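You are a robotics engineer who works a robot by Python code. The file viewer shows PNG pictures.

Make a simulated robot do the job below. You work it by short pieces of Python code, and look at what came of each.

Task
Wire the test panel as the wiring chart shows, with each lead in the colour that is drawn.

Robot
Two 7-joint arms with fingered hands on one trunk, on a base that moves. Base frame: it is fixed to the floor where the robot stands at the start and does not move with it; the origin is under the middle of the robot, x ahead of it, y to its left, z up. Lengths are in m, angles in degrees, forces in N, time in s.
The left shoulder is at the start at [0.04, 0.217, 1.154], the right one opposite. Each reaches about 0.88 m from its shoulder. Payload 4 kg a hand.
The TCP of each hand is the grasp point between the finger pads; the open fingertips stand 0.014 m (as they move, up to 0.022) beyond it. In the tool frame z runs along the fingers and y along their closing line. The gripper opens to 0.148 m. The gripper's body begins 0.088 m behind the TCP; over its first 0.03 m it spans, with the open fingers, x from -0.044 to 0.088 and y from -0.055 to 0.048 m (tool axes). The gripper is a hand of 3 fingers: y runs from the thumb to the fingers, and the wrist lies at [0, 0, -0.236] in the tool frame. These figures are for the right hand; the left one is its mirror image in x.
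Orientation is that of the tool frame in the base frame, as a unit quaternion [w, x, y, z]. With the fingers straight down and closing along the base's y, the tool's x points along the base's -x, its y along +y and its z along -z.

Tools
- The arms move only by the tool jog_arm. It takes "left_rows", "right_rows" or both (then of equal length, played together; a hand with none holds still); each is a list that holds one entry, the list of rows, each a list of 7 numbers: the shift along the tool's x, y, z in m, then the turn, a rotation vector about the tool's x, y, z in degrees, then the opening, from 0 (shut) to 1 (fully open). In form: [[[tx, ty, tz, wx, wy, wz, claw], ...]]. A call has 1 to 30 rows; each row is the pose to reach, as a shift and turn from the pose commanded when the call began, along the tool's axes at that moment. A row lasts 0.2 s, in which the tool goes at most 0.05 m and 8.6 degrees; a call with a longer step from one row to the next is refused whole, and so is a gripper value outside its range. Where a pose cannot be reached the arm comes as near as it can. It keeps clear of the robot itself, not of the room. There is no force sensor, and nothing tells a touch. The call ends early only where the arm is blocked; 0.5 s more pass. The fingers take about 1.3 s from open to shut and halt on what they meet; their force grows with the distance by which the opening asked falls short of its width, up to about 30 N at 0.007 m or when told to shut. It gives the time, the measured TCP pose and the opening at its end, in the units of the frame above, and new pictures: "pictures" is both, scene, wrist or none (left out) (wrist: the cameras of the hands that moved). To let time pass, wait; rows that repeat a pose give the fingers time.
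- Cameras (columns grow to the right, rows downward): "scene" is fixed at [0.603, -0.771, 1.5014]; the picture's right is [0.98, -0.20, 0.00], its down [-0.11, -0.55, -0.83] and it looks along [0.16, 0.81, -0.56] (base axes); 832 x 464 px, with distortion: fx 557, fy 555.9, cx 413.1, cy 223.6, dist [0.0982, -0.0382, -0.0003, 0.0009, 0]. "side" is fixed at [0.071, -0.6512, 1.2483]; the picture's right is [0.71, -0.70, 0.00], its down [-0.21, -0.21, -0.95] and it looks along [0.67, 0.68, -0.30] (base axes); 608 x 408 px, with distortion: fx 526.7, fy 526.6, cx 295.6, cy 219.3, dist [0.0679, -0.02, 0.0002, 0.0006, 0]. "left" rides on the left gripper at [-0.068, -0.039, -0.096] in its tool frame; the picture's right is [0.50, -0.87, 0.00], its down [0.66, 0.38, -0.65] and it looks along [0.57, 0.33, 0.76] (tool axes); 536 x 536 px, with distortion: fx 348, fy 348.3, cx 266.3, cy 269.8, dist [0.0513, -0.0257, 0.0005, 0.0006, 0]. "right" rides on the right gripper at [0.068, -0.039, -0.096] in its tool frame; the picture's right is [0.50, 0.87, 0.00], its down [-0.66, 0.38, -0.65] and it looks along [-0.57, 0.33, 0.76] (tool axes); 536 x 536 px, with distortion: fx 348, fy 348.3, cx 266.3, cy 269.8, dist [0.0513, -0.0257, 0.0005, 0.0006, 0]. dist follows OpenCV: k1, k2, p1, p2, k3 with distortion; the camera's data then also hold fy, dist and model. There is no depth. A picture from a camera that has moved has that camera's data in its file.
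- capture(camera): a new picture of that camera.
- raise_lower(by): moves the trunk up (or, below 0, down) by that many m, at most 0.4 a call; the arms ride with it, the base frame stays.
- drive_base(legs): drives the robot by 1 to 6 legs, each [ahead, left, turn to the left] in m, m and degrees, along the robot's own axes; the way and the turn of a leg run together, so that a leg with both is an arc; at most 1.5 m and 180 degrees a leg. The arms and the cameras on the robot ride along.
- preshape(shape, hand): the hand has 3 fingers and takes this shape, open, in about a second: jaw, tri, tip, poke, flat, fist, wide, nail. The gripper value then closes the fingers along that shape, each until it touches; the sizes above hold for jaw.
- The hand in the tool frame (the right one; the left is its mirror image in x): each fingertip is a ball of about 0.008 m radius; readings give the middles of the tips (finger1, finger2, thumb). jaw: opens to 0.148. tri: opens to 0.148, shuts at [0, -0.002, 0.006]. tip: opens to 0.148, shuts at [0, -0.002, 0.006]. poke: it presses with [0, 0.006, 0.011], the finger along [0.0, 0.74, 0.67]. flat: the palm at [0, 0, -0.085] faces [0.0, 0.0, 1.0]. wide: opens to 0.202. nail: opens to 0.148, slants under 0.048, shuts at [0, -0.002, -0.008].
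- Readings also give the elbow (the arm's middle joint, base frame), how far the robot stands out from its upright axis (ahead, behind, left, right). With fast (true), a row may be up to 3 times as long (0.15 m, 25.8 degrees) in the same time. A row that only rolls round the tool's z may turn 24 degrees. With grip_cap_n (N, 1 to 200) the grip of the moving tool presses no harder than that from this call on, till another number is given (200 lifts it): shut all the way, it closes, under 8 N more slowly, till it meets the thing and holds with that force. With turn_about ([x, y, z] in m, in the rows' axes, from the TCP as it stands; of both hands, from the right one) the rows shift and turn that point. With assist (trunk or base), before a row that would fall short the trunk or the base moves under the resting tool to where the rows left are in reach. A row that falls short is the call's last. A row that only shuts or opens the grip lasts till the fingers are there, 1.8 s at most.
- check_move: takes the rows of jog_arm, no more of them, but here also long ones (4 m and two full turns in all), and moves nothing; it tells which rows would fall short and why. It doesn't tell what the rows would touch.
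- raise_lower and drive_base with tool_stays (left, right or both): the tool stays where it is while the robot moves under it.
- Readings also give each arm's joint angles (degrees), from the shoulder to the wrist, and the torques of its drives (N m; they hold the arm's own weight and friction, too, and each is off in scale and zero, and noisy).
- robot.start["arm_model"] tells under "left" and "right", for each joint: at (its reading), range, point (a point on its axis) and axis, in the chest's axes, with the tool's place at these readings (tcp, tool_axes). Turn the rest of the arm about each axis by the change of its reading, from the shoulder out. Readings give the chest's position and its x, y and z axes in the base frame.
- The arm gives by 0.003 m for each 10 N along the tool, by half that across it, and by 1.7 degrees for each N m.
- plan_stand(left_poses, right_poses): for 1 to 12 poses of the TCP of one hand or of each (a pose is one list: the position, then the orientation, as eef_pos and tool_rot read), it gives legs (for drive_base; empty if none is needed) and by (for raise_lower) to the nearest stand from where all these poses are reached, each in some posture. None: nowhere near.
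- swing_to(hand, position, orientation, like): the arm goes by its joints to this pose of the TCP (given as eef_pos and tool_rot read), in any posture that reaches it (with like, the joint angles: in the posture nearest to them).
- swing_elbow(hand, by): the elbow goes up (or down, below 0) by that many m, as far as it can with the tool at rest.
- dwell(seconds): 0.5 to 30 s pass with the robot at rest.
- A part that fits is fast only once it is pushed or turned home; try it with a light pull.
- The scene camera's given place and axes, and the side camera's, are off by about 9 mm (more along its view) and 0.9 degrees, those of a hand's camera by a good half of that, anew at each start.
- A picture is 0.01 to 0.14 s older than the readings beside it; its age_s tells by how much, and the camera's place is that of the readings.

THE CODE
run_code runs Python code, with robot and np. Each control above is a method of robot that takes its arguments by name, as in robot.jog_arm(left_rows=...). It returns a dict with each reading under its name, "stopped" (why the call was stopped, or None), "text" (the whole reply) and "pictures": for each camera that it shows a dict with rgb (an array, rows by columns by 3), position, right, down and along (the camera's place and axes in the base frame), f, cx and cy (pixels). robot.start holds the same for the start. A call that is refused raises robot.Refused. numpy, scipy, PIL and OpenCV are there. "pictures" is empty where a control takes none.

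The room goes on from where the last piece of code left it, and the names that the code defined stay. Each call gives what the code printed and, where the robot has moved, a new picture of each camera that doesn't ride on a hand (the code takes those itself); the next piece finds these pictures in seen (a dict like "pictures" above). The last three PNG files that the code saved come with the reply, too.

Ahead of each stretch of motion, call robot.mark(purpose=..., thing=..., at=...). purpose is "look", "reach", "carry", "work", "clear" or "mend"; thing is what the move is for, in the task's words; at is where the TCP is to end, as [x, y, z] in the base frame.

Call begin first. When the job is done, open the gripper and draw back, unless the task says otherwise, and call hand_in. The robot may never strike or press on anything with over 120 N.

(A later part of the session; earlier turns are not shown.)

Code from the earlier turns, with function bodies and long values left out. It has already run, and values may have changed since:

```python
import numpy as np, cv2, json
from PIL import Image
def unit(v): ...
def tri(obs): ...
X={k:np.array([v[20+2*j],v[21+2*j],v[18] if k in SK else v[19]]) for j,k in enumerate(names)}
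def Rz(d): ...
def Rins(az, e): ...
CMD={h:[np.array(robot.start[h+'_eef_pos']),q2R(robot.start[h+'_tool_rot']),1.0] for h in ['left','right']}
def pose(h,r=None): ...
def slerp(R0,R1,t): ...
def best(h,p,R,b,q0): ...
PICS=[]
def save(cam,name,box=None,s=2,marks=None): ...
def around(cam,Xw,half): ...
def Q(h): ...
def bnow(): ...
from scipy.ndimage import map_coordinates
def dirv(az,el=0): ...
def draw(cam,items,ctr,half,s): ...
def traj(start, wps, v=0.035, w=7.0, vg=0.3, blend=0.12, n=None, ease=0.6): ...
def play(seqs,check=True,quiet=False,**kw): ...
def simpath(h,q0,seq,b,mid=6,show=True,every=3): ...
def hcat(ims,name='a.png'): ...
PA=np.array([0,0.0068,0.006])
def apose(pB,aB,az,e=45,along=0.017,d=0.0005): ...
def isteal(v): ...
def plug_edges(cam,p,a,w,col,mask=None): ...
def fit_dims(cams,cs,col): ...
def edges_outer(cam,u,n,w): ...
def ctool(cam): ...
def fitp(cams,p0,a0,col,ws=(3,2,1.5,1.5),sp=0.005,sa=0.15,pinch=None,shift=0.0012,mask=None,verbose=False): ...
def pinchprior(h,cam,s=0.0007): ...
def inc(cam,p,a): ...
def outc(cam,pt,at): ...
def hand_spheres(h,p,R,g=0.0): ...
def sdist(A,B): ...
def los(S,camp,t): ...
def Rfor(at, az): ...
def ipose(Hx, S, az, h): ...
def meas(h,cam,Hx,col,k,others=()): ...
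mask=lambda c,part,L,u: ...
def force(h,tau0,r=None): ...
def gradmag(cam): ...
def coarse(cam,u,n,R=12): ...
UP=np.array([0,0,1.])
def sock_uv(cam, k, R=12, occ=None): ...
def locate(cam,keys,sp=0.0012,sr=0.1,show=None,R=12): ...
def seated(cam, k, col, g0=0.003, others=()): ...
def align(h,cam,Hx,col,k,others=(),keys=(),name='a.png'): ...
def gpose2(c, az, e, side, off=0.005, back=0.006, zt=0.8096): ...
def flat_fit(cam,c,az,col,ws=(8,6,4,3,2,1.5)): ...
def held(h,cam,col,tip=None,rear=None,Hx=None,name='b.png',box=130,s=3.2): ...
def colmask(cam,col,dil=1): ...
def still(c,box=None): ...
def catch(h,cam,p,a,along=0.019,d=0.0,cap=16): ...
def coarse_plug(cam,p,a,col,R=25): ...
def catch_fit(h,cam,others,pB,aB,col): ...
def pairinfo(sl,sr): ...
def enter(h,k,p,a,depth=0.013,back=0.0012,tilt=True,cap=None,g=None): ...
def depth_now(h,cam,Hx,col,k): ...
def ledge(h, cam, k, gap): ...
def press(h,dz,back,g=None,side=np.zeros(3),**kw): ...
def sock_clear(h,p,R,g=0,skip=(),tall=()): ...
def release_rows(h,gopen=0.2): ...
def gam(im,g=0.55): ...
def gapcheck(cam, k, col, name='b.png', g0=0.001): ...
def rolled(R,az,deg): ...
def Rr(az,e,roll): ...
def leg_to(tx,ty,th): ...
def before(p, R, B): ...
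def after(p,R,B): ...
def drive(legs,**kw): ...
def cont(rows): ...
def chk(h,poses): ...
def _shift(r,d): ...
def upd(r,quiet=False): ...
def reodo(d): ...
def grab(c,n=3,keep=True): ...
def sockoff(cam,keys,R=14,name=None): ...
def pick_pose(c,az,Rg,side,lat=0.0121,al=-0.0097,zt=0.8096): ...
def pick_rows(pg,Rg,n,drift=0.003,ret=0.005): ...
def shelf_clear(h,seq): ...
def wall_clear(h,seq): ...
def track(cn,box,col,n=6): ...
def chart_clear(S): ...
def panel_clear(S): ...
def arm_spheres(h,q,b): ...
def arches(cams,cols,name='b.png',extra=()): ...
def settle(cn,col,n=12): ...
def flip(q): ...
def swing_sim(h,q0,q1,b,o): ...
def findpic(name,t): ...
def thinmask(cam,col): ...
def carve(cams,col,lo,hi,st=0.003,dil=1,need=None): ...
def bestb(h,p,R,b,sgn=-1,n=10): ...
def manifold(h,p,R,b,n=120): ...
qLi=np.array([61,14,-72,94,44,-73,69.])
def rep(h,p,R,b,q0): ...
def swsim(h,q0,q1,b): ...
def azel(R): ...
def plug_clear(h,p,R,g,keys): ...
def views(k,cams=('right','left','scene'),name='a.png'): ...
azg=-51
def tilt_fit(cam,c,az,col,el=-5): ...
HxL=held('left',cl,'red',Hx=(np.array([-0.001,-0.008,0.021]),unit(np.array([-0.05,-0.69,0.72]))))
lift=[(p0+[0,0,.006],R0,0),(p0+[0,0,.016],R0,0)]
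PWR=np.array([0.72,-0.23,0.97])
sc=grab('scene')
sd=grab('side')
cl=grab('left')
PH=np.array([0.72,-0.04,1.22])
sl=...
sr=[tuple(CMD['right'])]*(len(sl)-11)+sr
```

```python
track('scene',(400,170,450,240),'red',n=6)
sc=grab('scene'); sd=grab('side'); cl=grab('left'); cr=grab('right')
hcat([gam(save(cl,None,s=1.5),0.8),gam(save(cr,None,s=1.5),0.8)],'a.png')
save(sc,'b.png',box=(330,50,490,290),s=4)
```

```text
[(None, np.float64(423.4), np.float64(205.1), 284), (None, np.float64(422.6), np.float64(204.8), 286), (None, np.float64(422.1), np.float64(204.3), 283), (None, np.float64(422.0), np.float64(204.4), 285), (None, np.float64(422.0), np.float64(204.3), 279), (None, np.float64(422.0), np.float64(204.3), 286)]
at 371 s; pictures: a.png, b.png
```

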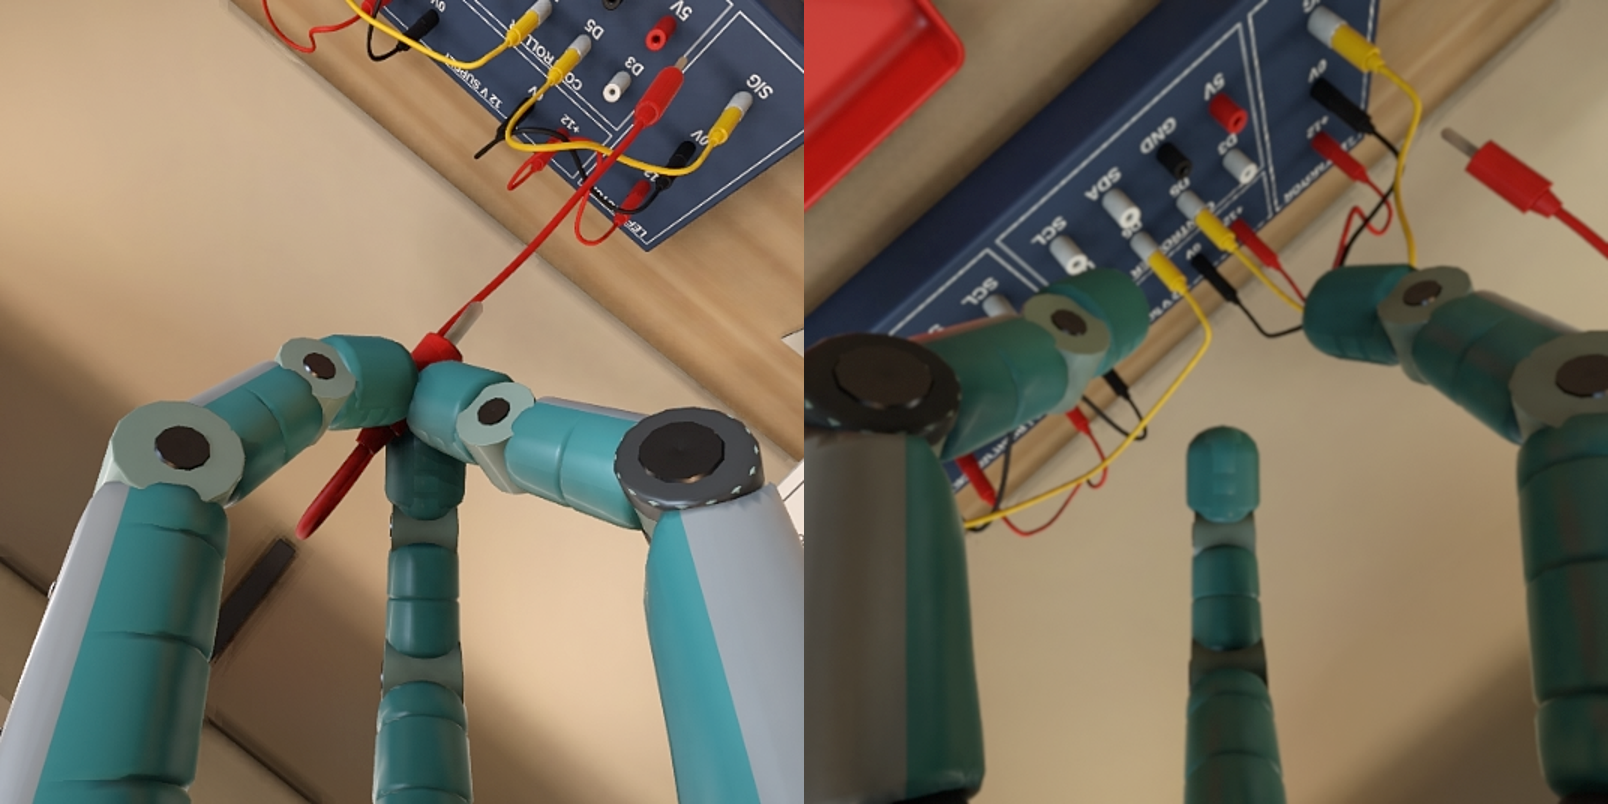

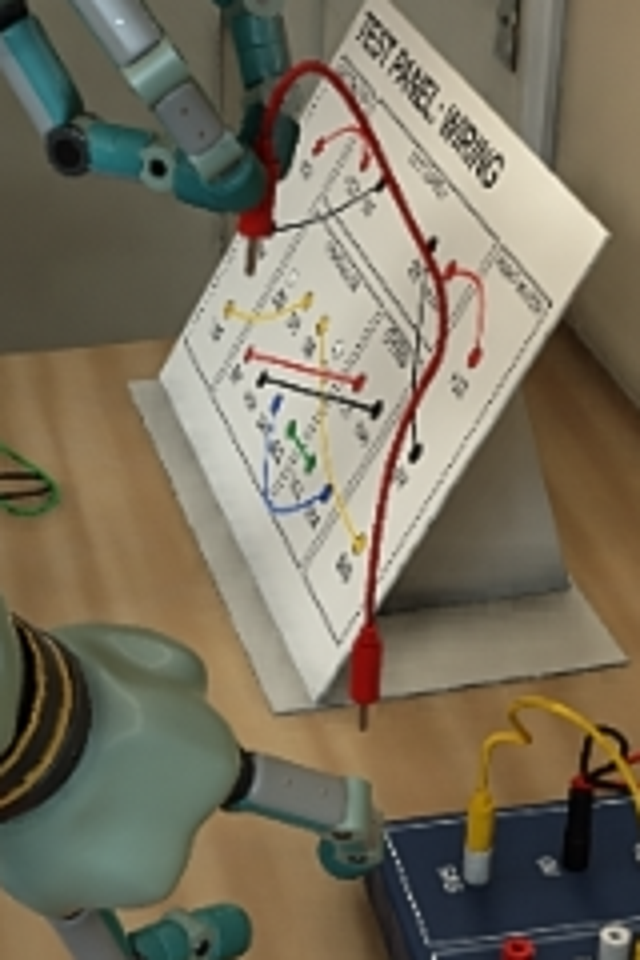

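```python
sc=grab('scene'); cl=grab('left'); cr=grab('right')
c3=tri([(sc,np.array([421.5,217.])),(cl,np.array([441.,62])),(cr,np.array([468.,116]))]); print(c3)
aB=np.array([0,0,-1.]); pB,aB,of=fitp([cr,sc,cl],c3+aB*.013,aB,'red',ws=(4,3,2,1.5,1.5),verbose=True); print(pB,aB)
hcat([draw(c,[('plug',pB+o,aB)],pB-aB*.008,hh,200/hh) for c,o,hh in zip([cr,sc,cl],of,[50,20,35])],'a.png')
HxL=held('left',cl,'red',Hx=HxL); HxL=held('left',cl,'red',Hx=HxL)
```

```text
[ 0.7702 -0.0355  1.0008]
  n [143, 51, 114] sd mm [0.7  0.51 0.22] deg [0.3 0.2] nuis [-0.    0.   -0.38 -0.18 -1.07 -0.06  0.9   0.34 -0.04]
[ 0.7697 -0.0373  0.9887] [-0.041  -0.0508 -0.9979]
world [ 0.7233 -0.0447  1.1981] [-0.131 -0.011 -0.991] | in hand [ -1.3 -10.3  19.9] [-0.079 -0.742  0.666] theta 48 pinch above shoulder 20.7 axis beyond tips 4.6
world [ 0.7234 -0.0447  1.1981] [-0.132 -0.011 -0.991] | in hand [ -1.3 -10.3  19.9] [-0.08  -0.743  0.665] theta 48 pinch above shoulder 20.7 axis beyond tips 4.7
at 371 s; pictures: a.png, b.png
```

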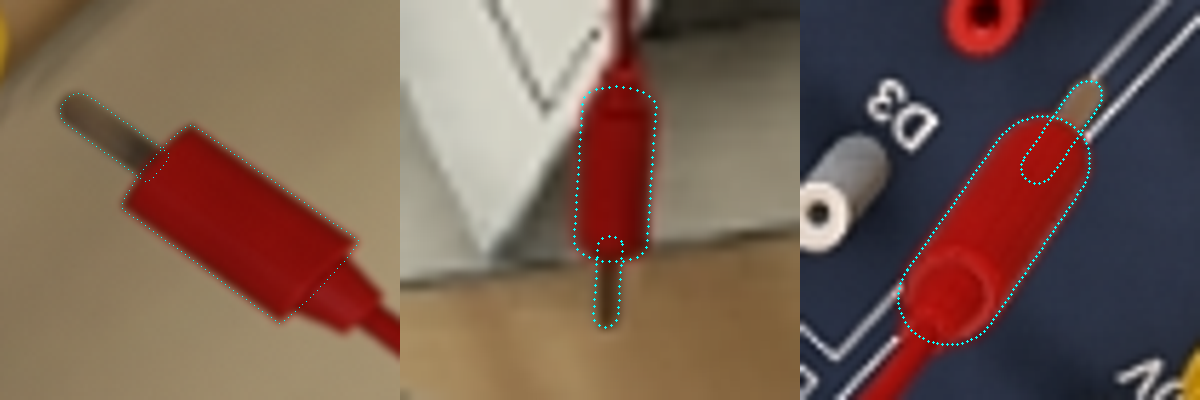

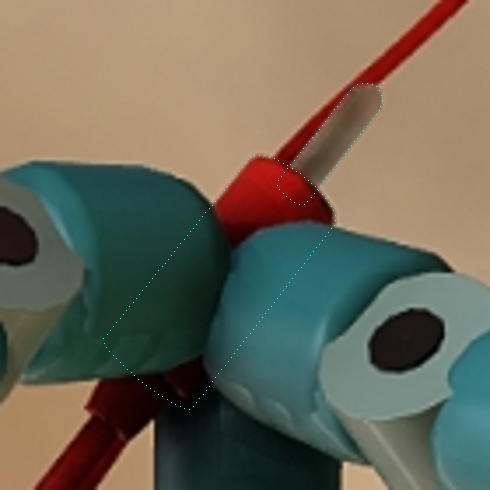

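```python
cams=[findpic('left',280.4),findpic('right',280.4),sc,cl,cr]
cams=[c if not isinstance(c,list) else c[-1] for c in cams]
sds=[c for c in PICS if c.name=='side' and c.st['t']>300]
print([(c.id,c.name,c.st['t']) for c in cams],[(c.id,c.st['t']) for c in sds])
def trace(camA,pts,camB,col,zr=(0.89,1.03)):
    # for pixels along a cable in camA, the depth at which camB sees the same colour
    out=[]; M=cv2.GaussianBlur(thinmask(camB,col).astype(np.float32),(0,0),1.0)
    for u in pts:
        zs=np.arange(zr[0],zr[1],0.001); P=np.array([camA.onz(np.array(u,float),z) for z in zs]); uv=camB.proj(P)
        s=map_coordinates(M,[uv[:,1],uv[:,0]],order=1); pk=[i for i in range(1,len(s)-1) if s[i]>0.2 and s[i]>=s[i-1] and s[i]>s[i+1]]
        out.append([P[i].round(3).tolist() for i in pk])
    return out
m=thinmask(sc,'yellow'); ys=range(295,400,10); pts=[]
for y in ys:
    xs=np.nonzero(m[y,512:560])[0]
    if len(xs): pts.append((512+xs.mean(),y))
for u,o in zip(pts,trace(sc,pts,cams[0],'yellow')): print('Y',np.round(u),o)
pts=[(548,316),(535,320),(520,326),(508,333),(504,345),(510,354),(522,362),(535,370),(550,382),(557,393)]
for u,o in zip(pts,trace(sc,pts,cams[0],'black')): print('K',u,o)
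Image.fromarray(gam(save(sc,None,box=(440,210,660,450),s=4.2),0.6)).save('a.png')
```

```text
[(306, 'left', 280.4), (307, 'right', 280.4), (366, 'scene', 366.8), (367, 'left', 366.8), (368, 'right', 366.8)] [(313, 305.4), (324, 312.3), (327, 317.6), (344, 333.8), (353, 350.7), (357, 357.5), (360, 360.3), (363, 366.8)]
Y [521. 295.] [[0.915, -0.139, 0.903]]
Y [532. 305.] []
Y [542. 315.] [[0.915, -0.217, 0.932]]
Y [548. 325.] [[0.913, -0.241, 0.936]]
Y [546. 335.] [[0.902, -0.26, 0.937]]
Y [538. 345.] [[0.885, -0.276, 0.937]]
Y [534. 355.] [[0.872, -0.291, 0.935]]
Y [530. 365.] [[0.863, -0.304, 0.932]]
Y [528. 375.] [[0.856, -0.316, 0.928]]
Y [526. 385.] [[0.85, -0.325, 0.921]]
Y [524. 395.] [[0.854, -0.319, 0.893], [0.847, -0.332, 0.911]]
K (548, 316) [[0.932, -0.204, 0.915]]
K (535, 320) [[0.917, -0.195, 0.901], [0.903, -0.221, 0.928]]
K (520, 326) [[0.882, -0.221, 0.919]]
K (508, 333) [[0.863, -0.223, 0.91]]
K (504, 345) [[0.852, -0.239, 0.904]]
K (510, 354) [[0.855, -0.257, 0.904], [0.854, -0.259, 0.907], [0.852, -0.263, 0.911], [0.844, -0.279, 0.93]]
K (522, 362) [[0.868, -0.271, 0.901], [0.856, -0.293, 0.927]]
K (535, 370) [[0.87, -0.306, 0.924]]
K (550, 382) [[0.884, -0.324, 0.918]]
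K (557, 393) [[0.892, -0.333, 0.906]]
at 371 s; pictures: a.png
```

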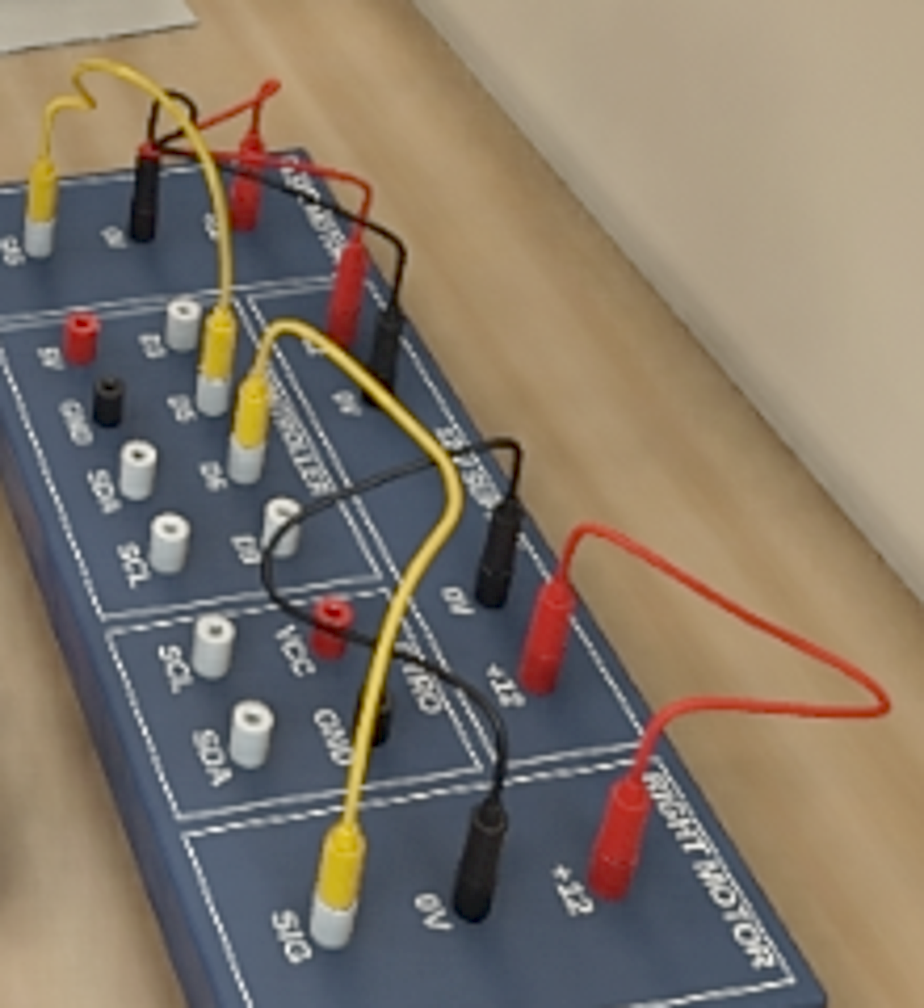

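```python
pc,Rc=apose(pB,aB,34,40,along=0.0195); fw=dirv(34)
print(pc)
wp=[(pc-fw*0.04+[0,0,.002],Rc,0.28),(pc-fw*0.012,Rc,0.28)]
seq=traj(tuple(CMD['right']),wp,v=0.028); print(len(seq),simpath('right',Q('right'),seq,bnow(),show=False)); pairinfo([tuple(CMD['left'])],seq)
robot.mark(purpose='reach',thing='free plug of the red lead',at=[float(v) for v in pc])
play({'right':seq})
cr=grab('right'); sc=grab('scene'); cl=grab('left')
p,a=catch_fit('right',cr,[sc,cl],pB,aB,'red')
hcat([gam(save(cr,None,s=1.5),0.8),save(sc,None,box=(350,140,470,280),s=5)],'a.png')
```

```text
[ 0.7626 -0.0416  1.0068]
6 (np.float64(16.032256453056846), array([ 39.9146,  34.6052, -36.5777, 122.4406,  69.3011, -92.865 ,  49.7426]))
hand gap 0.079 span [0.23, 0.22, 0.21]
right t 372.2 p [ 0.7544 -0.0518  1.005 ] err mm [ 1.7 -3.5 -1.8] deg 0.17 gap 0.0415 q [ 39.  35. -35. 123.  69. -93.  49.] elb [np.float64(0.45618517715682766), np.float64(-0.3468188770490015), np.float64(1.0168)]
   tips [[0.0249, 0.0147, 0.0061], [-0.025, 0.0139, 0.0057], [0.0001, -0.0297, 0.0062]] tau [15.32, 3.23, 7.13, 1.39, -0.27, 0.23, 0.01]
  n [165, 33, 119] sd mm [0.56 0.08 0.15] deg [0.5 0.1] nuis [ 0.    0.   -0.5   0.36  0.39 -0.08  0.84 -0.68 -0.16]
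plug [ 0.7687 -0.0351  0.9904] [-0.05  -0.042 -0.998] in hand [ 4.7  2.4 25.7]
at 372 s; pictures: scene, side, b.png, a.png
```

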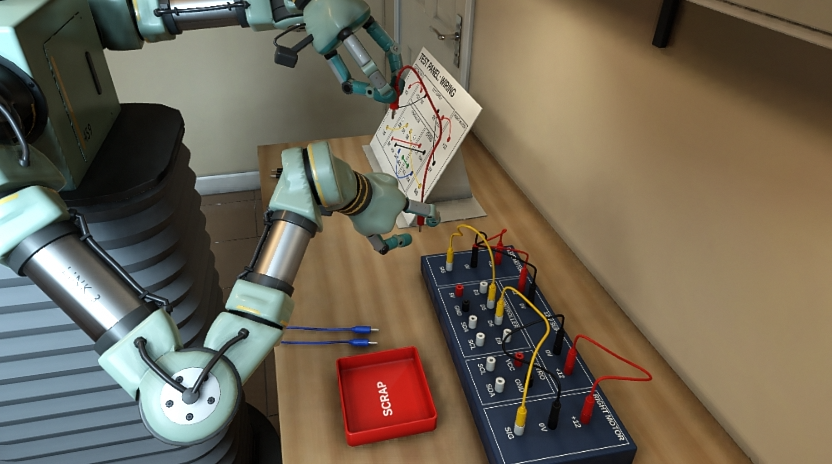

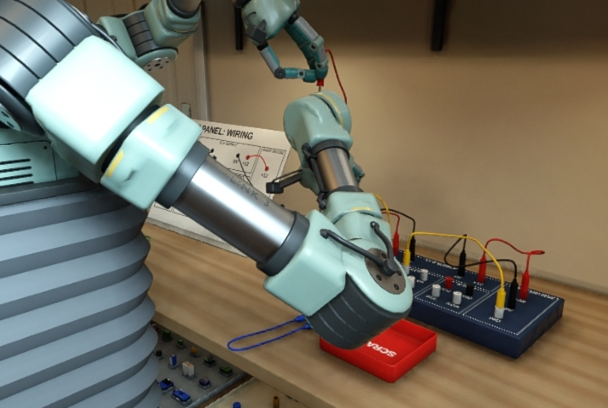

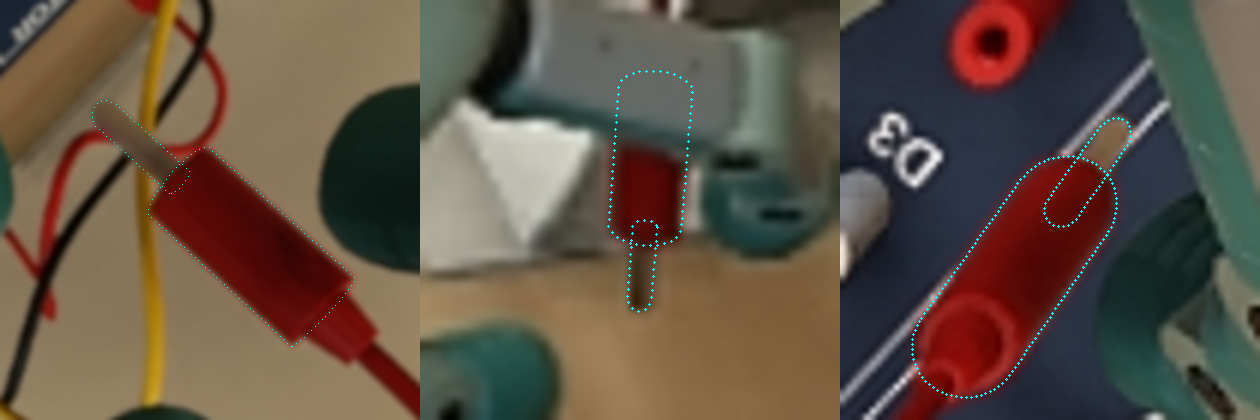

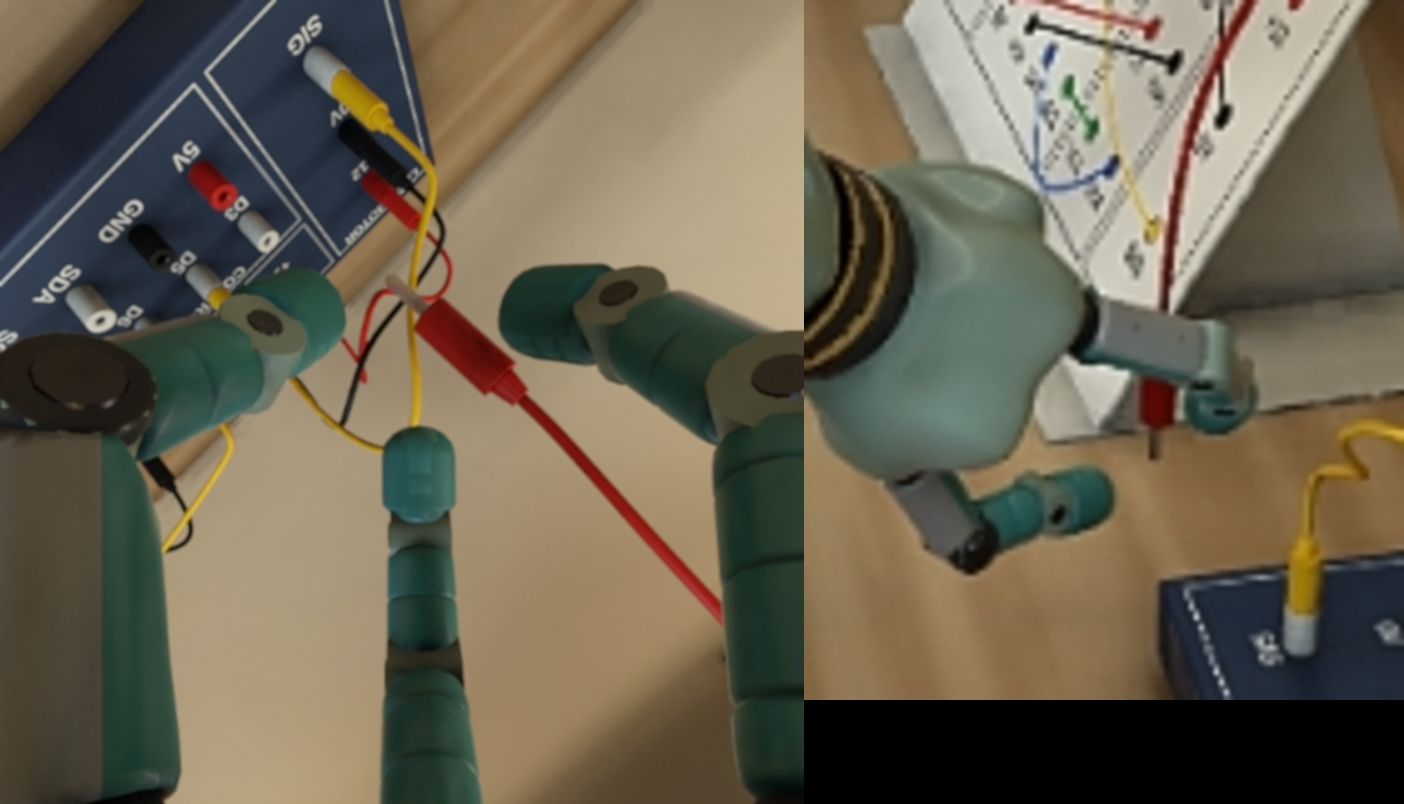

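```python
def catch2(h,cam,p,a,along=0.0195,d=0.0,cap=16,gend=0.0,kerr=0.4):
    pc,Rc,g=CMD[h]; t,R=ctool(cam); fw=unit(Rc[:,2]*[1,1,0]); err=pose(h)[0]-pc
    dv=(p-a*along-d*fw)-(t+R@PA)+kerr*err; print('move',(dv*1e3).round(1)); n=max(2,int(np.ceil(np.linalg.norm(dv)/0.005)))
    rows=[(pc+dv*(i+1)/n,Rc,g-(g-0.2)*(i+1)/n) for i in range(n)]+[(pc+dv,Rc,x) for x in (0.15,0.09,0.04,gend,gend)]
    play({h:rows},check=False,grip_cap_n=cap)
catch2('right',cr,p,a,along=0.0195,d=0.0)
cr=grab('right'); HxR=held('right',cr,'red',Hx=(np.array([0,-0.0105,0.020]),unit(np.array([0,-0.76,0.65]))),name='a.png')
```

```text
move [ 9.2 10.2  2.7]
right t 376.0 p [ 0.763  -0.0389  1.0091] err mm [ 1.1 -0.8 -0.4] deg 0.11 gap 0.0166 q [ 41.  33. -36. 121.  69. -94.  49.] elb [np.float64(0.4657851771568277), np.float64(-0.3319188770490015), np.float64(1.0176)]
   tips [[0.0108, 0.0021, 0.0028], [-0.0102, 0.001, 0.0029], [0.0005, -0.0065, 0.0001]] tau [15.07, 2.92, 6.83, 1.79, -0.36, 0.13, 0.11]
world [ 0.7702 -0.0346  0.9859] [-0.011  0.008 -1.   ] | in hand [  0.4 -11.   21.6] [ 0.012 -0.77   0.637] theta 50 pinch above shoulder 21.6 axis beyond tips 6.4
at 376 s; pictures: scene, side, a.png
```

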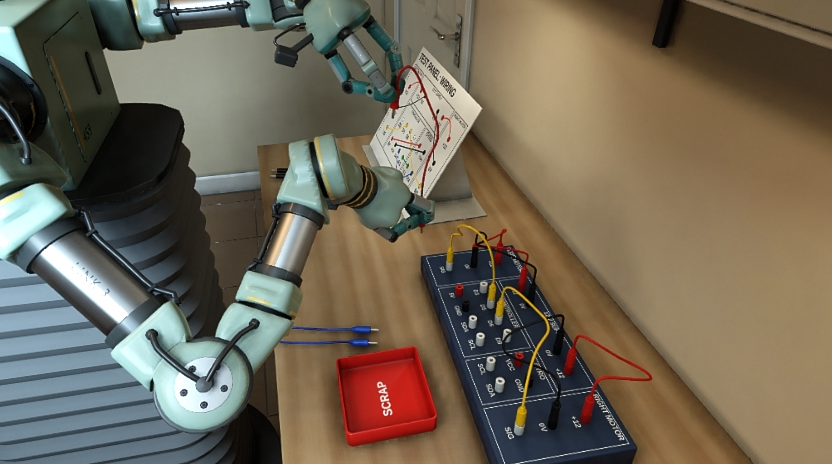

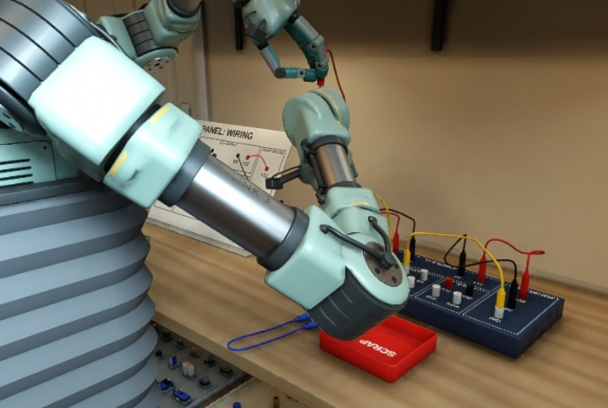

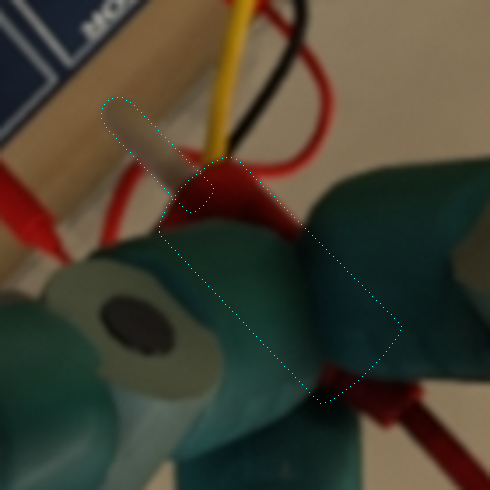

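```python
for az in (18,21,24,27,30):
    p,R=ipose(HxR,X['VCC'],az,-0.019); m,q=best('right',p,R,bnow(),Q('right'))
    print(az,round(m),sock_clear('right',p,R,0,skip=['VCC']))
for az in (-30,-22,-15):
    p,R=ipose(HxL,X['V5'],az,-0.019); m,q=best('left',p,R,bnow(),qLi)
    print(az,round(m),sock_clear('left',p,R,0,skip=['V5']),plug_clear('left',p,R,0.18,['LSIG','D5']))
azD=24
pD,RD=ipose(HxR,X['VCC'],azD,0.014); fw=dirv(azD); off=np.array([0,0.014,0])
pW=np.array([0.79,-0.06,0.965]); RW=Rfor(HxL[1],-38)
N=24
sr=traj(tuple(CMD['right']),[(np.array([0.80,-0.17,0.995]),RD,0),(pD+off+[0,0,.062],RD,0),(pD+off+[0,0,.006],RD,0),(pD,RD,0)],n=N,ease=0.9)
sl=traj(tuple(CMD['left']),[(np.array([0.735,-0.025,1.09]),slerp(CMD['left'][1],RW,0.6),0),(pW,RW,0)],n=19)
pairinfo(sl,sr); print(simpath('right',Q('right'),sr,bnow(),show=False),simpath('left',Q('left'),sl,bnow(),show=False))
for x in sr[-13:]: print(((x[0]-pD)*1e3).round(0),end=' ')
```

```text
18 59 ([(0.0003, 'GSCL'), (0.0088, 'GSDA')], 0.0154)
21 60 ([(0.002, 'GSCL'), (0.0062, 'GSDA')], 0.0154)
24 60 ([(0.0036, 'GSDA'), (0.0038, 'GSCL')], 0.0154)
27 60 ([(0.0012, 'GSDA'), (0.0057, 'GSCL')], 0.0154)
30 60 ([(-0.0007, 'GSDA'), (0.0077, 'GSCL')], 0.0154)
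-30 28 ([(0.0234, 'GND'), (0.0309, 'D3')], 0.0153) [('LSIG', 29.2, 17.6), ('D5', 43.0, 47.0)]
-22 25 ([(0.0226, 'GND'), (0.0319, 'D3')], 0.0153) [('LSIG', 28.9, 17.2), ('D5', 40.0, 44.0)]
-15 22 ([(0.0221, 'GND'), (0.0328, 'D3')], 0.0153) [('LSIG', 29.1, 18.5), ('D5', 37.5, 41.5)]
hand gap 0.056 span [0.21, 0.19, 0.17, 0.15, 0.15, 0.15, 0.16, 0.17, 0.18, 0.18, 0.18, 0.19]
(np.float64(23.474397356098933), array([ 36.9252,  38.313 , -28.3988,  83.2124,  69.979 , -61.5975,   8.4298])) (np.float64(28.552859153273783), array([ 60.3789,   8.3366, -71.6582,  93.6409,  52.1672, -77.6353,  57.4708]))
[-67.  51.  80.] [-52.  43.  76.] [-37.  34.  72.] [-22.  26.  68.] [-8. 18. 64.] [-0. 14. 55.] [-0. 14. 41.] [ 0. 14. 27.] [ 0. 14. 16.] [ 0. 12.  7.] [0. 7. 3.] [0. 2. 1.] [0. 0. 0.]
at 376 s; pictures: none, as the robot has not moved
```

```python
robot.mark(purpose='carry',thing='red lead to gyro VCC',at=[float(v) for v in pD])
play({'left':sl,'right':sr})
cr=grab('right'); sc=grab('scene'); sd=grab('side'); cl=grab('left')
hcat([gam(save(cr,None,s=1.5),0.65),gam(save(cl,None,s=1.5),0.7)],'b.png')
hcat([gam(save(c,None,box=around(c,X['VCC']+[0,0,.03],60),s=6),0.7) for c in (sc,sd)],'c.png')
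```

```text
left t 382.2 p [ 0.7882 -0.0608  0.9652] err mm [-1.8 -0.8  0.2] deg 0.1 gap 0.0172 q [ 57.   7. -66.  95.  52. -82.  55.] elb [np.float64(0.5514851771568277), np.float64(0.3030811229509985), np.float64(1.0508)]
   tips [[-0.0096, 0.0018, 0.0028], [0.0097, 0.0022, 0.0025], [-0.0003, -0.0058, 0.0001]] tau [11.25, -2.26, 7.42, 3.28, -0.5, 0.1, 0.09]
right t 382.2 p [ 0.8785 -0.2287  0.9121] err mm [ 0.6 -1.7 -0.1] deg 0.38 gap 0.0098 q [ 36.  38. -26.  84.  71. -64.   8.] elb [np.float64(0.4392851771568277), np.float64(-0.3607188770490015), np.float64(1.0147)]
   tips [[0.0096, 0.0007, 0.0032], [-0.0093, 0.0015, 0.0047], [0.0008, -0.0055, 0.0025]] tau [16.22, 6.44, 7.46, 2.69, 0.07, 0.53, 0.05]
at 382 s; pictures: scene, side, b.png, c.png
```

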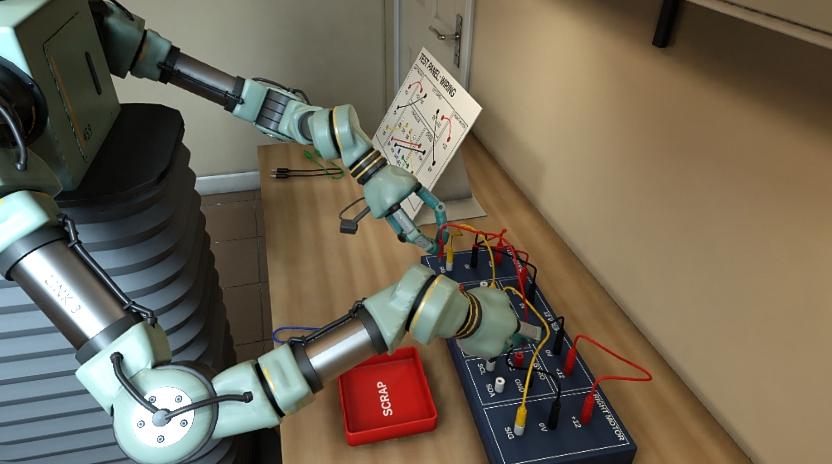

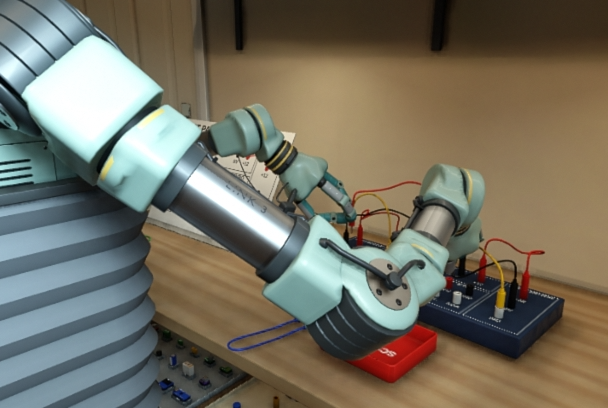

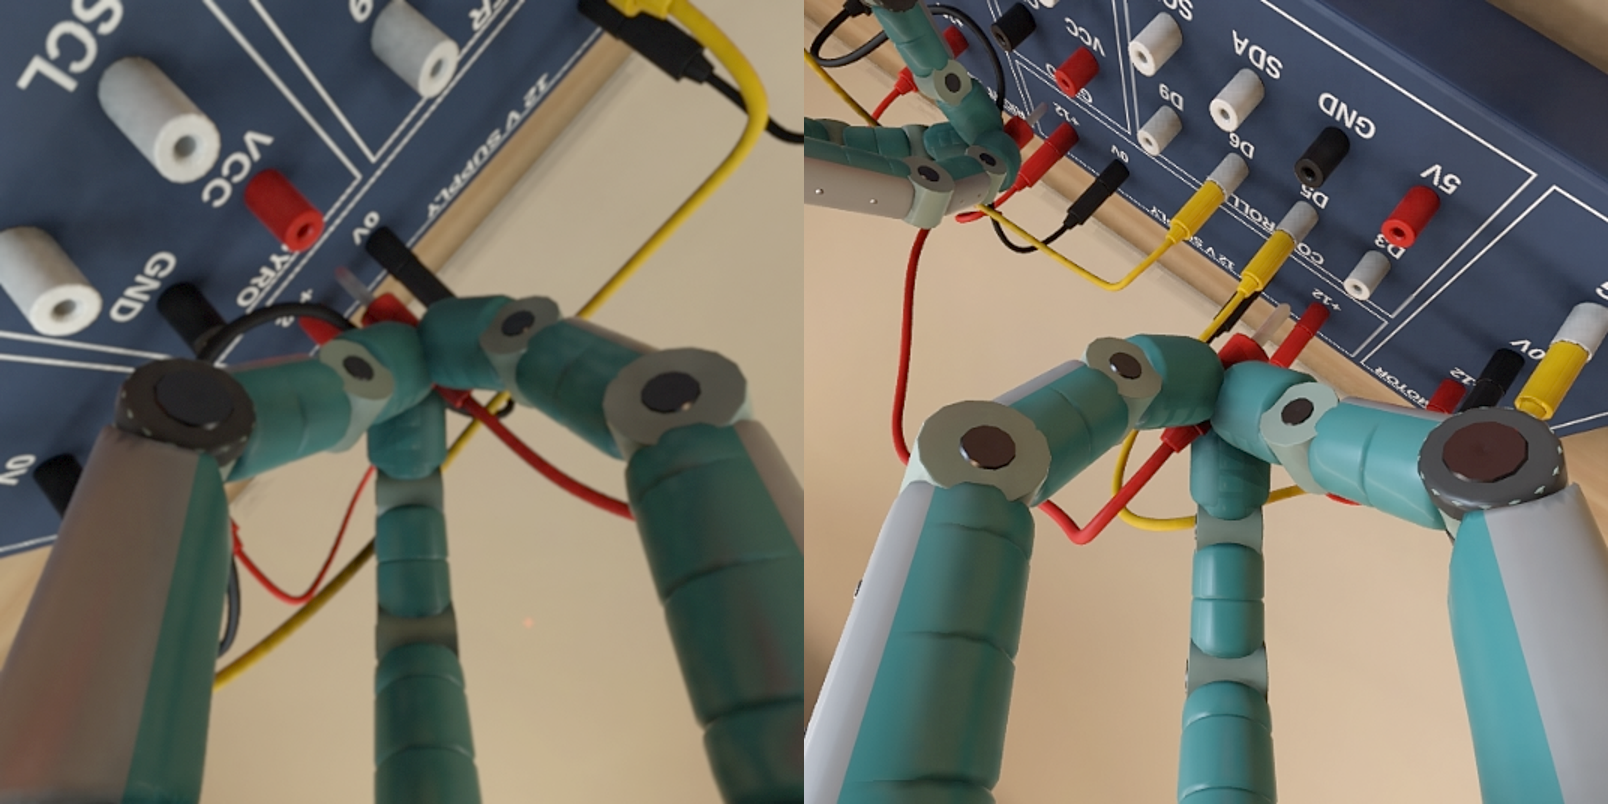

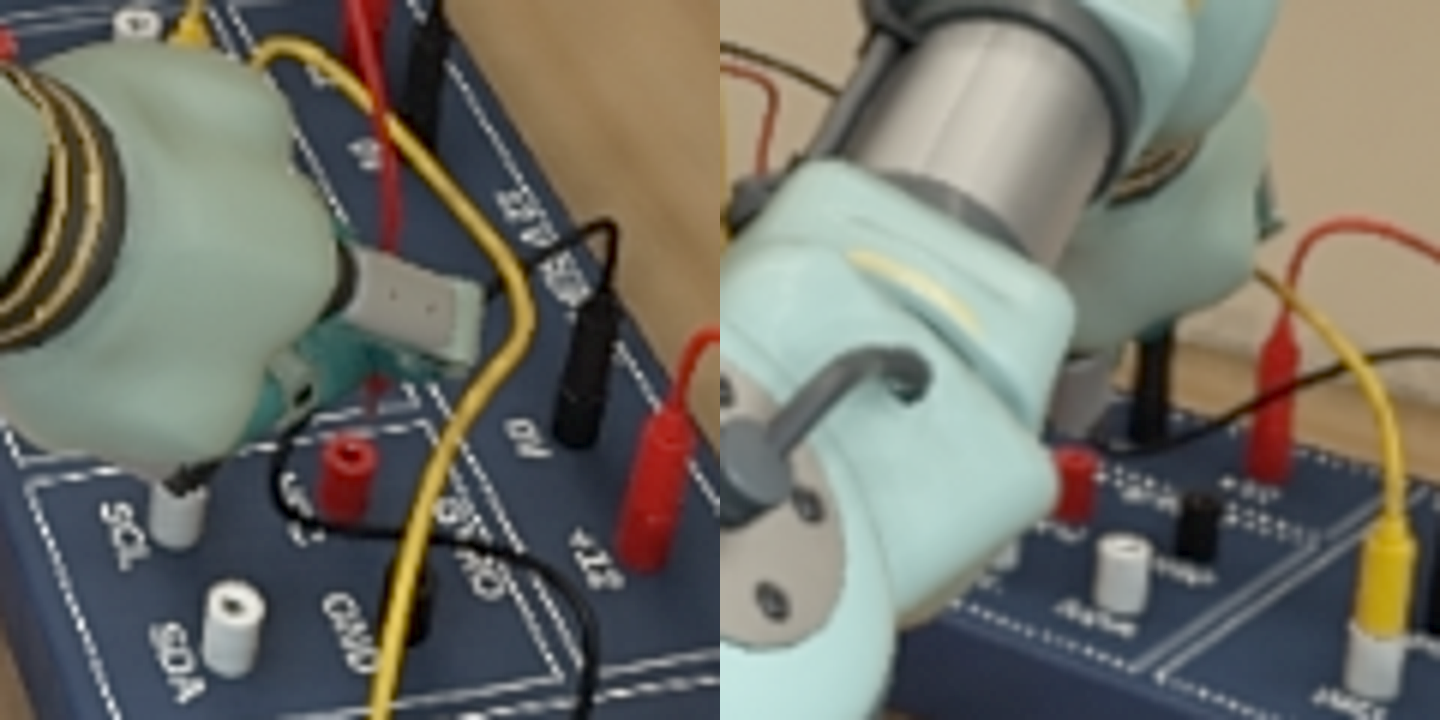

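```python
locate(sc,['VCC'],sp=0.0008,sr=0.02,R=3); locate(cl,['VCC','D9','SCL'])
p,a,Hn=align('right',cr,HxR,'red','VCC',others=(cl,),keys=['D9','GSCL'])
hcat([gam(draw(cr,[('plug',p,a),('sock',X['VCC'],UP)],p,75,4.5),0.55),gam(draw(cl,[('plug',p,a),('sock',X['VCC'],UP)],p,45,7.5),0.65)],'b.png')
hcat([gam(save(cr,None,box=around(cr,p,75),s=4.5),0.55),gam(save(cl,None,box=around(cl,p,45),s=7.5),0.65)],'c.png')
```

```text
locate [ 0.1 -0.  -0. ] [ 0.  0. -0.] res [ 0. -0.]
locate [-1.1  0.6 -0.1] [-0.03 -0.02 -0.03] res [-0.1  0.2 -0.   0.3 -0.  -0.7]
locate [ 1.3 -0.5  1.3] [-0.    0.01  0.  ] res [-0.  -0.  -0.3  0.1  0.7 -0.1]
own  tip [ 1.6 -0.8 13.3] axis [-0.008 -0.001 -1.   ]
  n [86, 74] sd mm [0.56 0.08 0.24] deg [1.  0.3] nuis [ 0.    0.   -0.35  0.26 -0.21 -0.09]
all  tip [ 2.4 -0.8 12.8] axis [-0.015  0.001 -1.   ]
in hand [  0.3 -10.9  23.8] [ 0.016 -0.778  0.629] theta 51 moved [-0.2  0.1  2.2] turned 0.7
at 382 s; pictures: a.png, b.png, c.png
```

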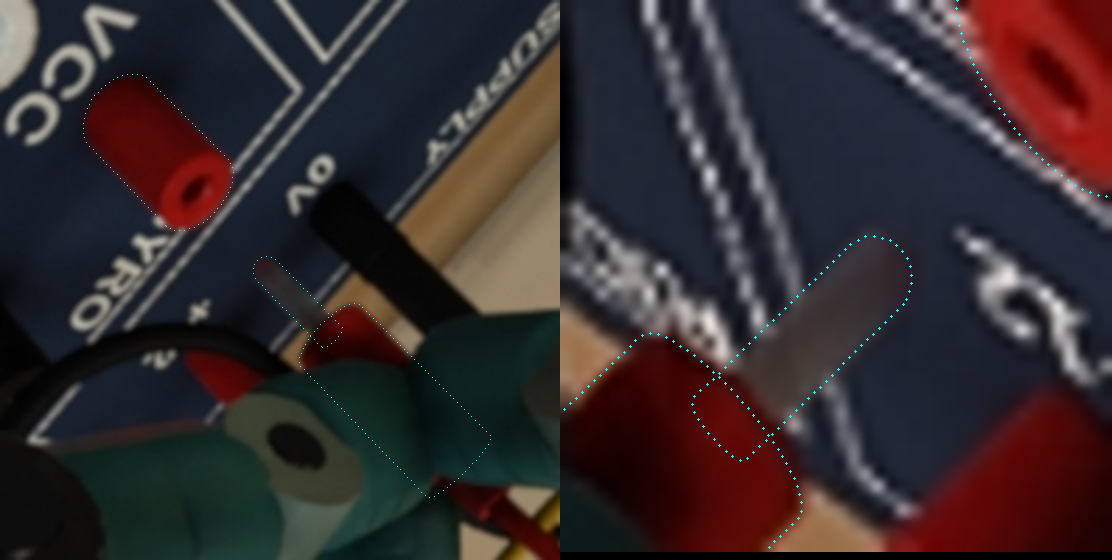

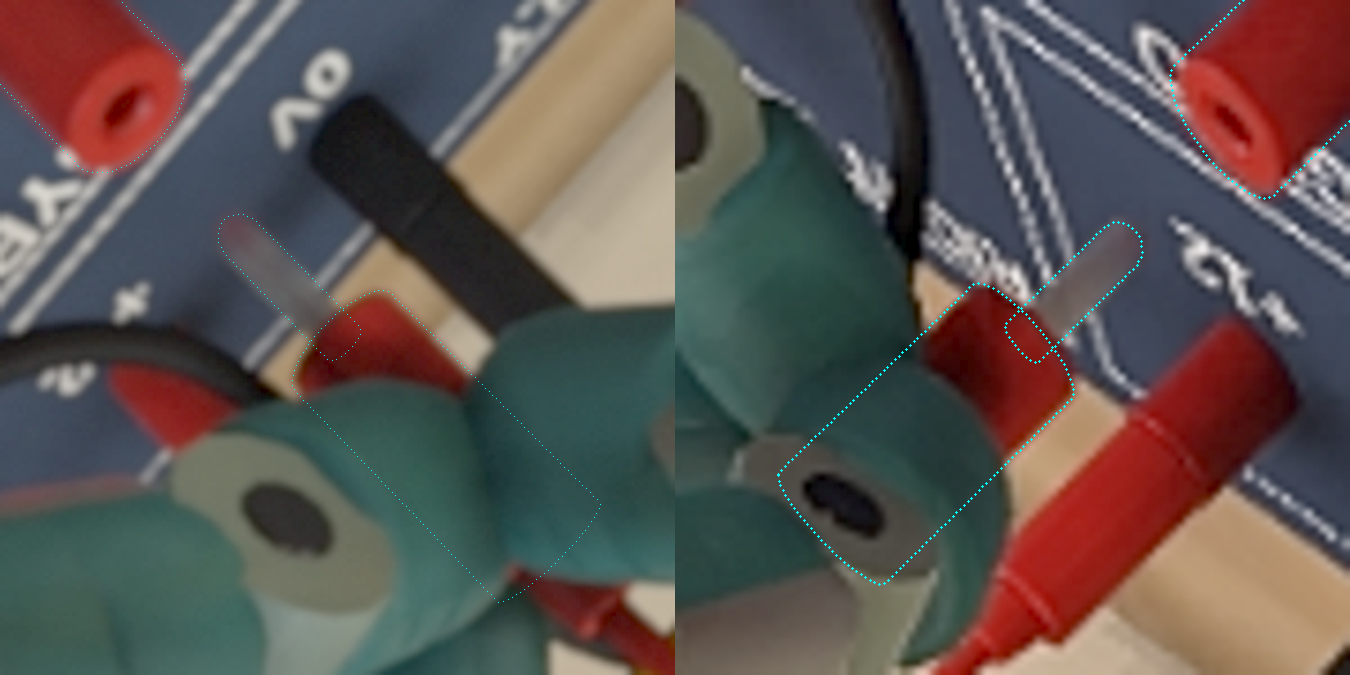

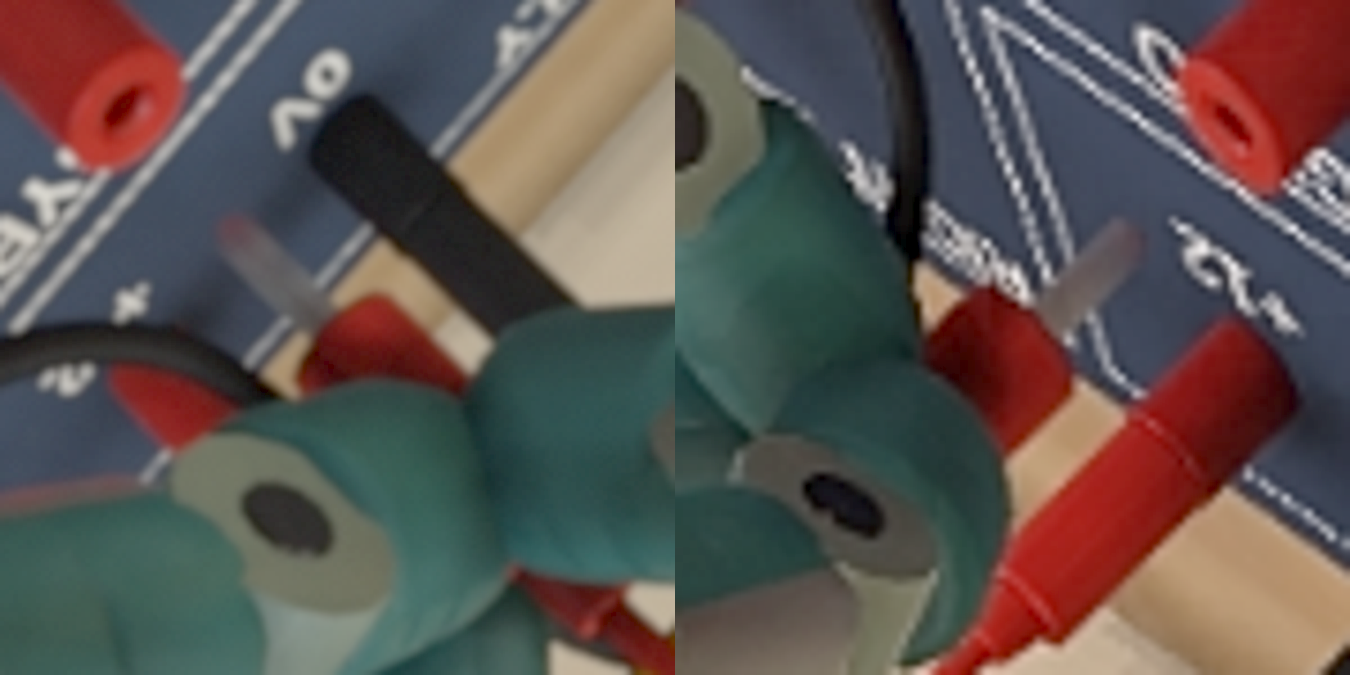

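```python
HxR=Hn
robot.mark(purpose='work',thing='red plug into gyro VCC',at=[float(v) for v in ipose(HxR,X['VCC'],azD,-0.016)[0]])
enter('right','VCC',p,a,depth=0.0135,back=0.0008)
C=views('VCC'); cr=C['right']; p,a,Hn=depth_now('right',cr,HxR,'red','VCC')
```

```text
right t 384.3 p [ 0.8743 -0.2295  0.8897] err mm [-0.7 -2.4  3.7] deg 0.39 gap 0.0097 q [ 34.  37. -25.  82.  70. -60.   4.] elb [np.float64(0.4337851771568277), np.float64(-0.3552188770490015), np.float64(1.0098)]
   tips [[0.0092, 0.0018, 0.0043], [-0.0087, 0.0026, 0.0041], [-0.0001, -0.0048, 0.0023]] tau [11.54, 6.48, 5.15, 0.27, -0.16, -0.32, 0.01]
force [-1.4 -0.   7.2]
locate [ 1.  -0.2  0. ] [0.   0.01 0.  ] res [ 0.1 -0. ]
shoulder-sock [-1.  -0.1  6.6] axis [-0.006  0.032 -0.999] slid [ 0.9  0.8 -0.4]
at 384 s; pictures: scene, side, a.png
```

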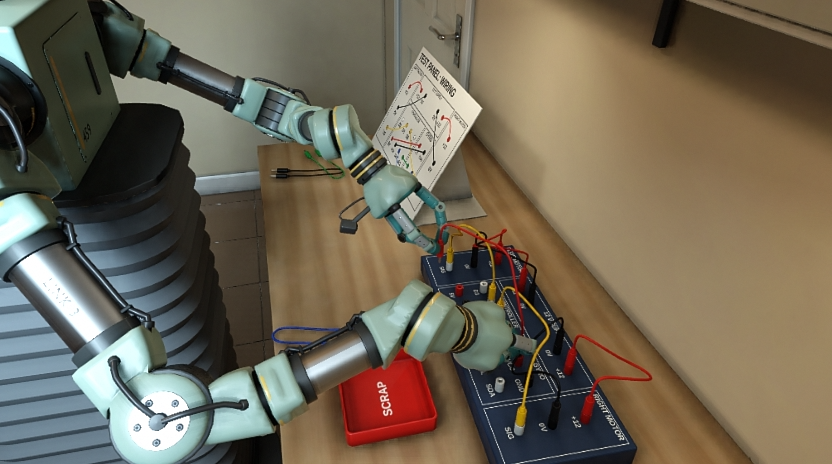

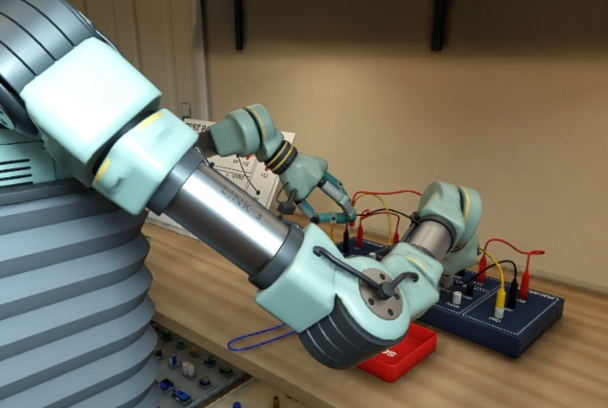

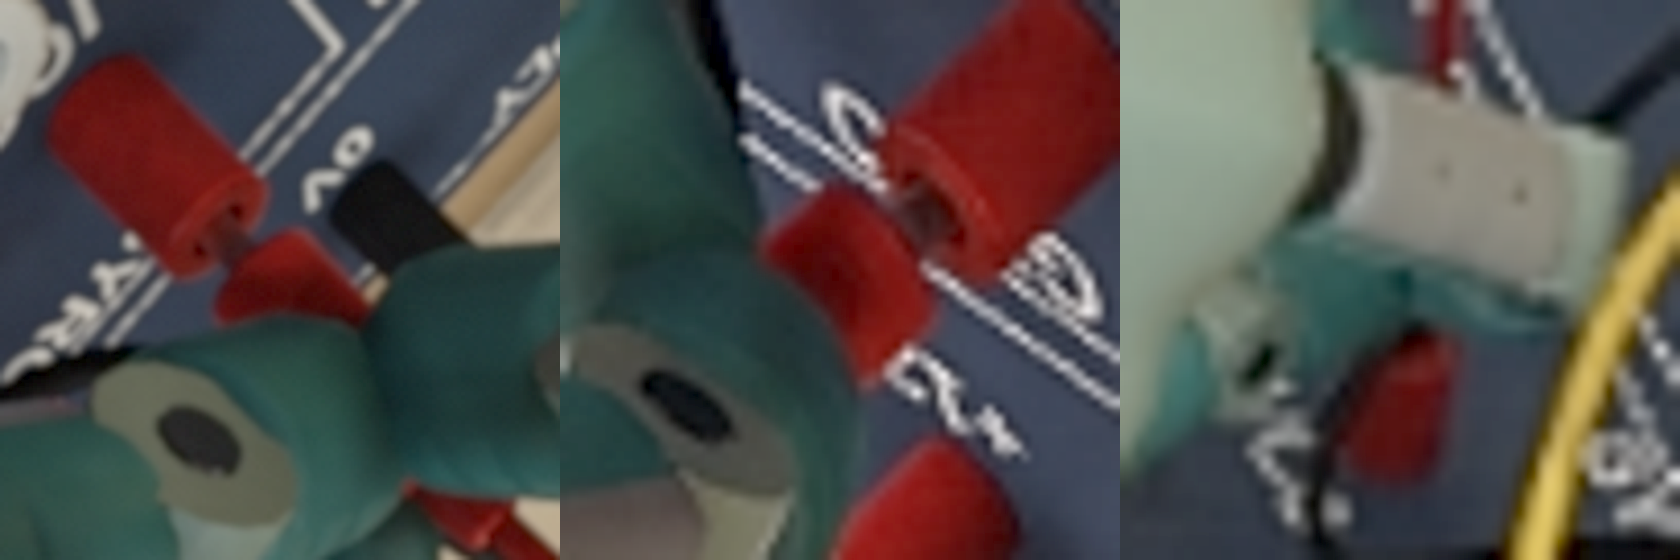

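```python
HxR=Hn
press('right',0.013,0.0,grip_cap_n=200)
C=views('VCC'); cr=C['right']
```

```text
right t 385.5 p [ 0.8753 -0.2293  0.8811] err mm [ 0.3 -2.2  8.1] deg 0.67 gap 0.009 q [ 34.  36. -25.  80.  69. -58.   2.] elb [np.float64(0.4320851771568277), np.float64(-0.35401887704900153), np.float64(1.0044)]
   tips [[0.0089, 0.0037, 0.0041], [-0.0087, 0.0026, 0.0041], [-0.0001, -0.0023, 0.0001]] tau [8.0, 6.1, 2.79, -2.35, -0.36, -1.59, 0.12]
force [-0.8  0.3 13.9]
at 385 s; pictures: scene, side, a.png
```

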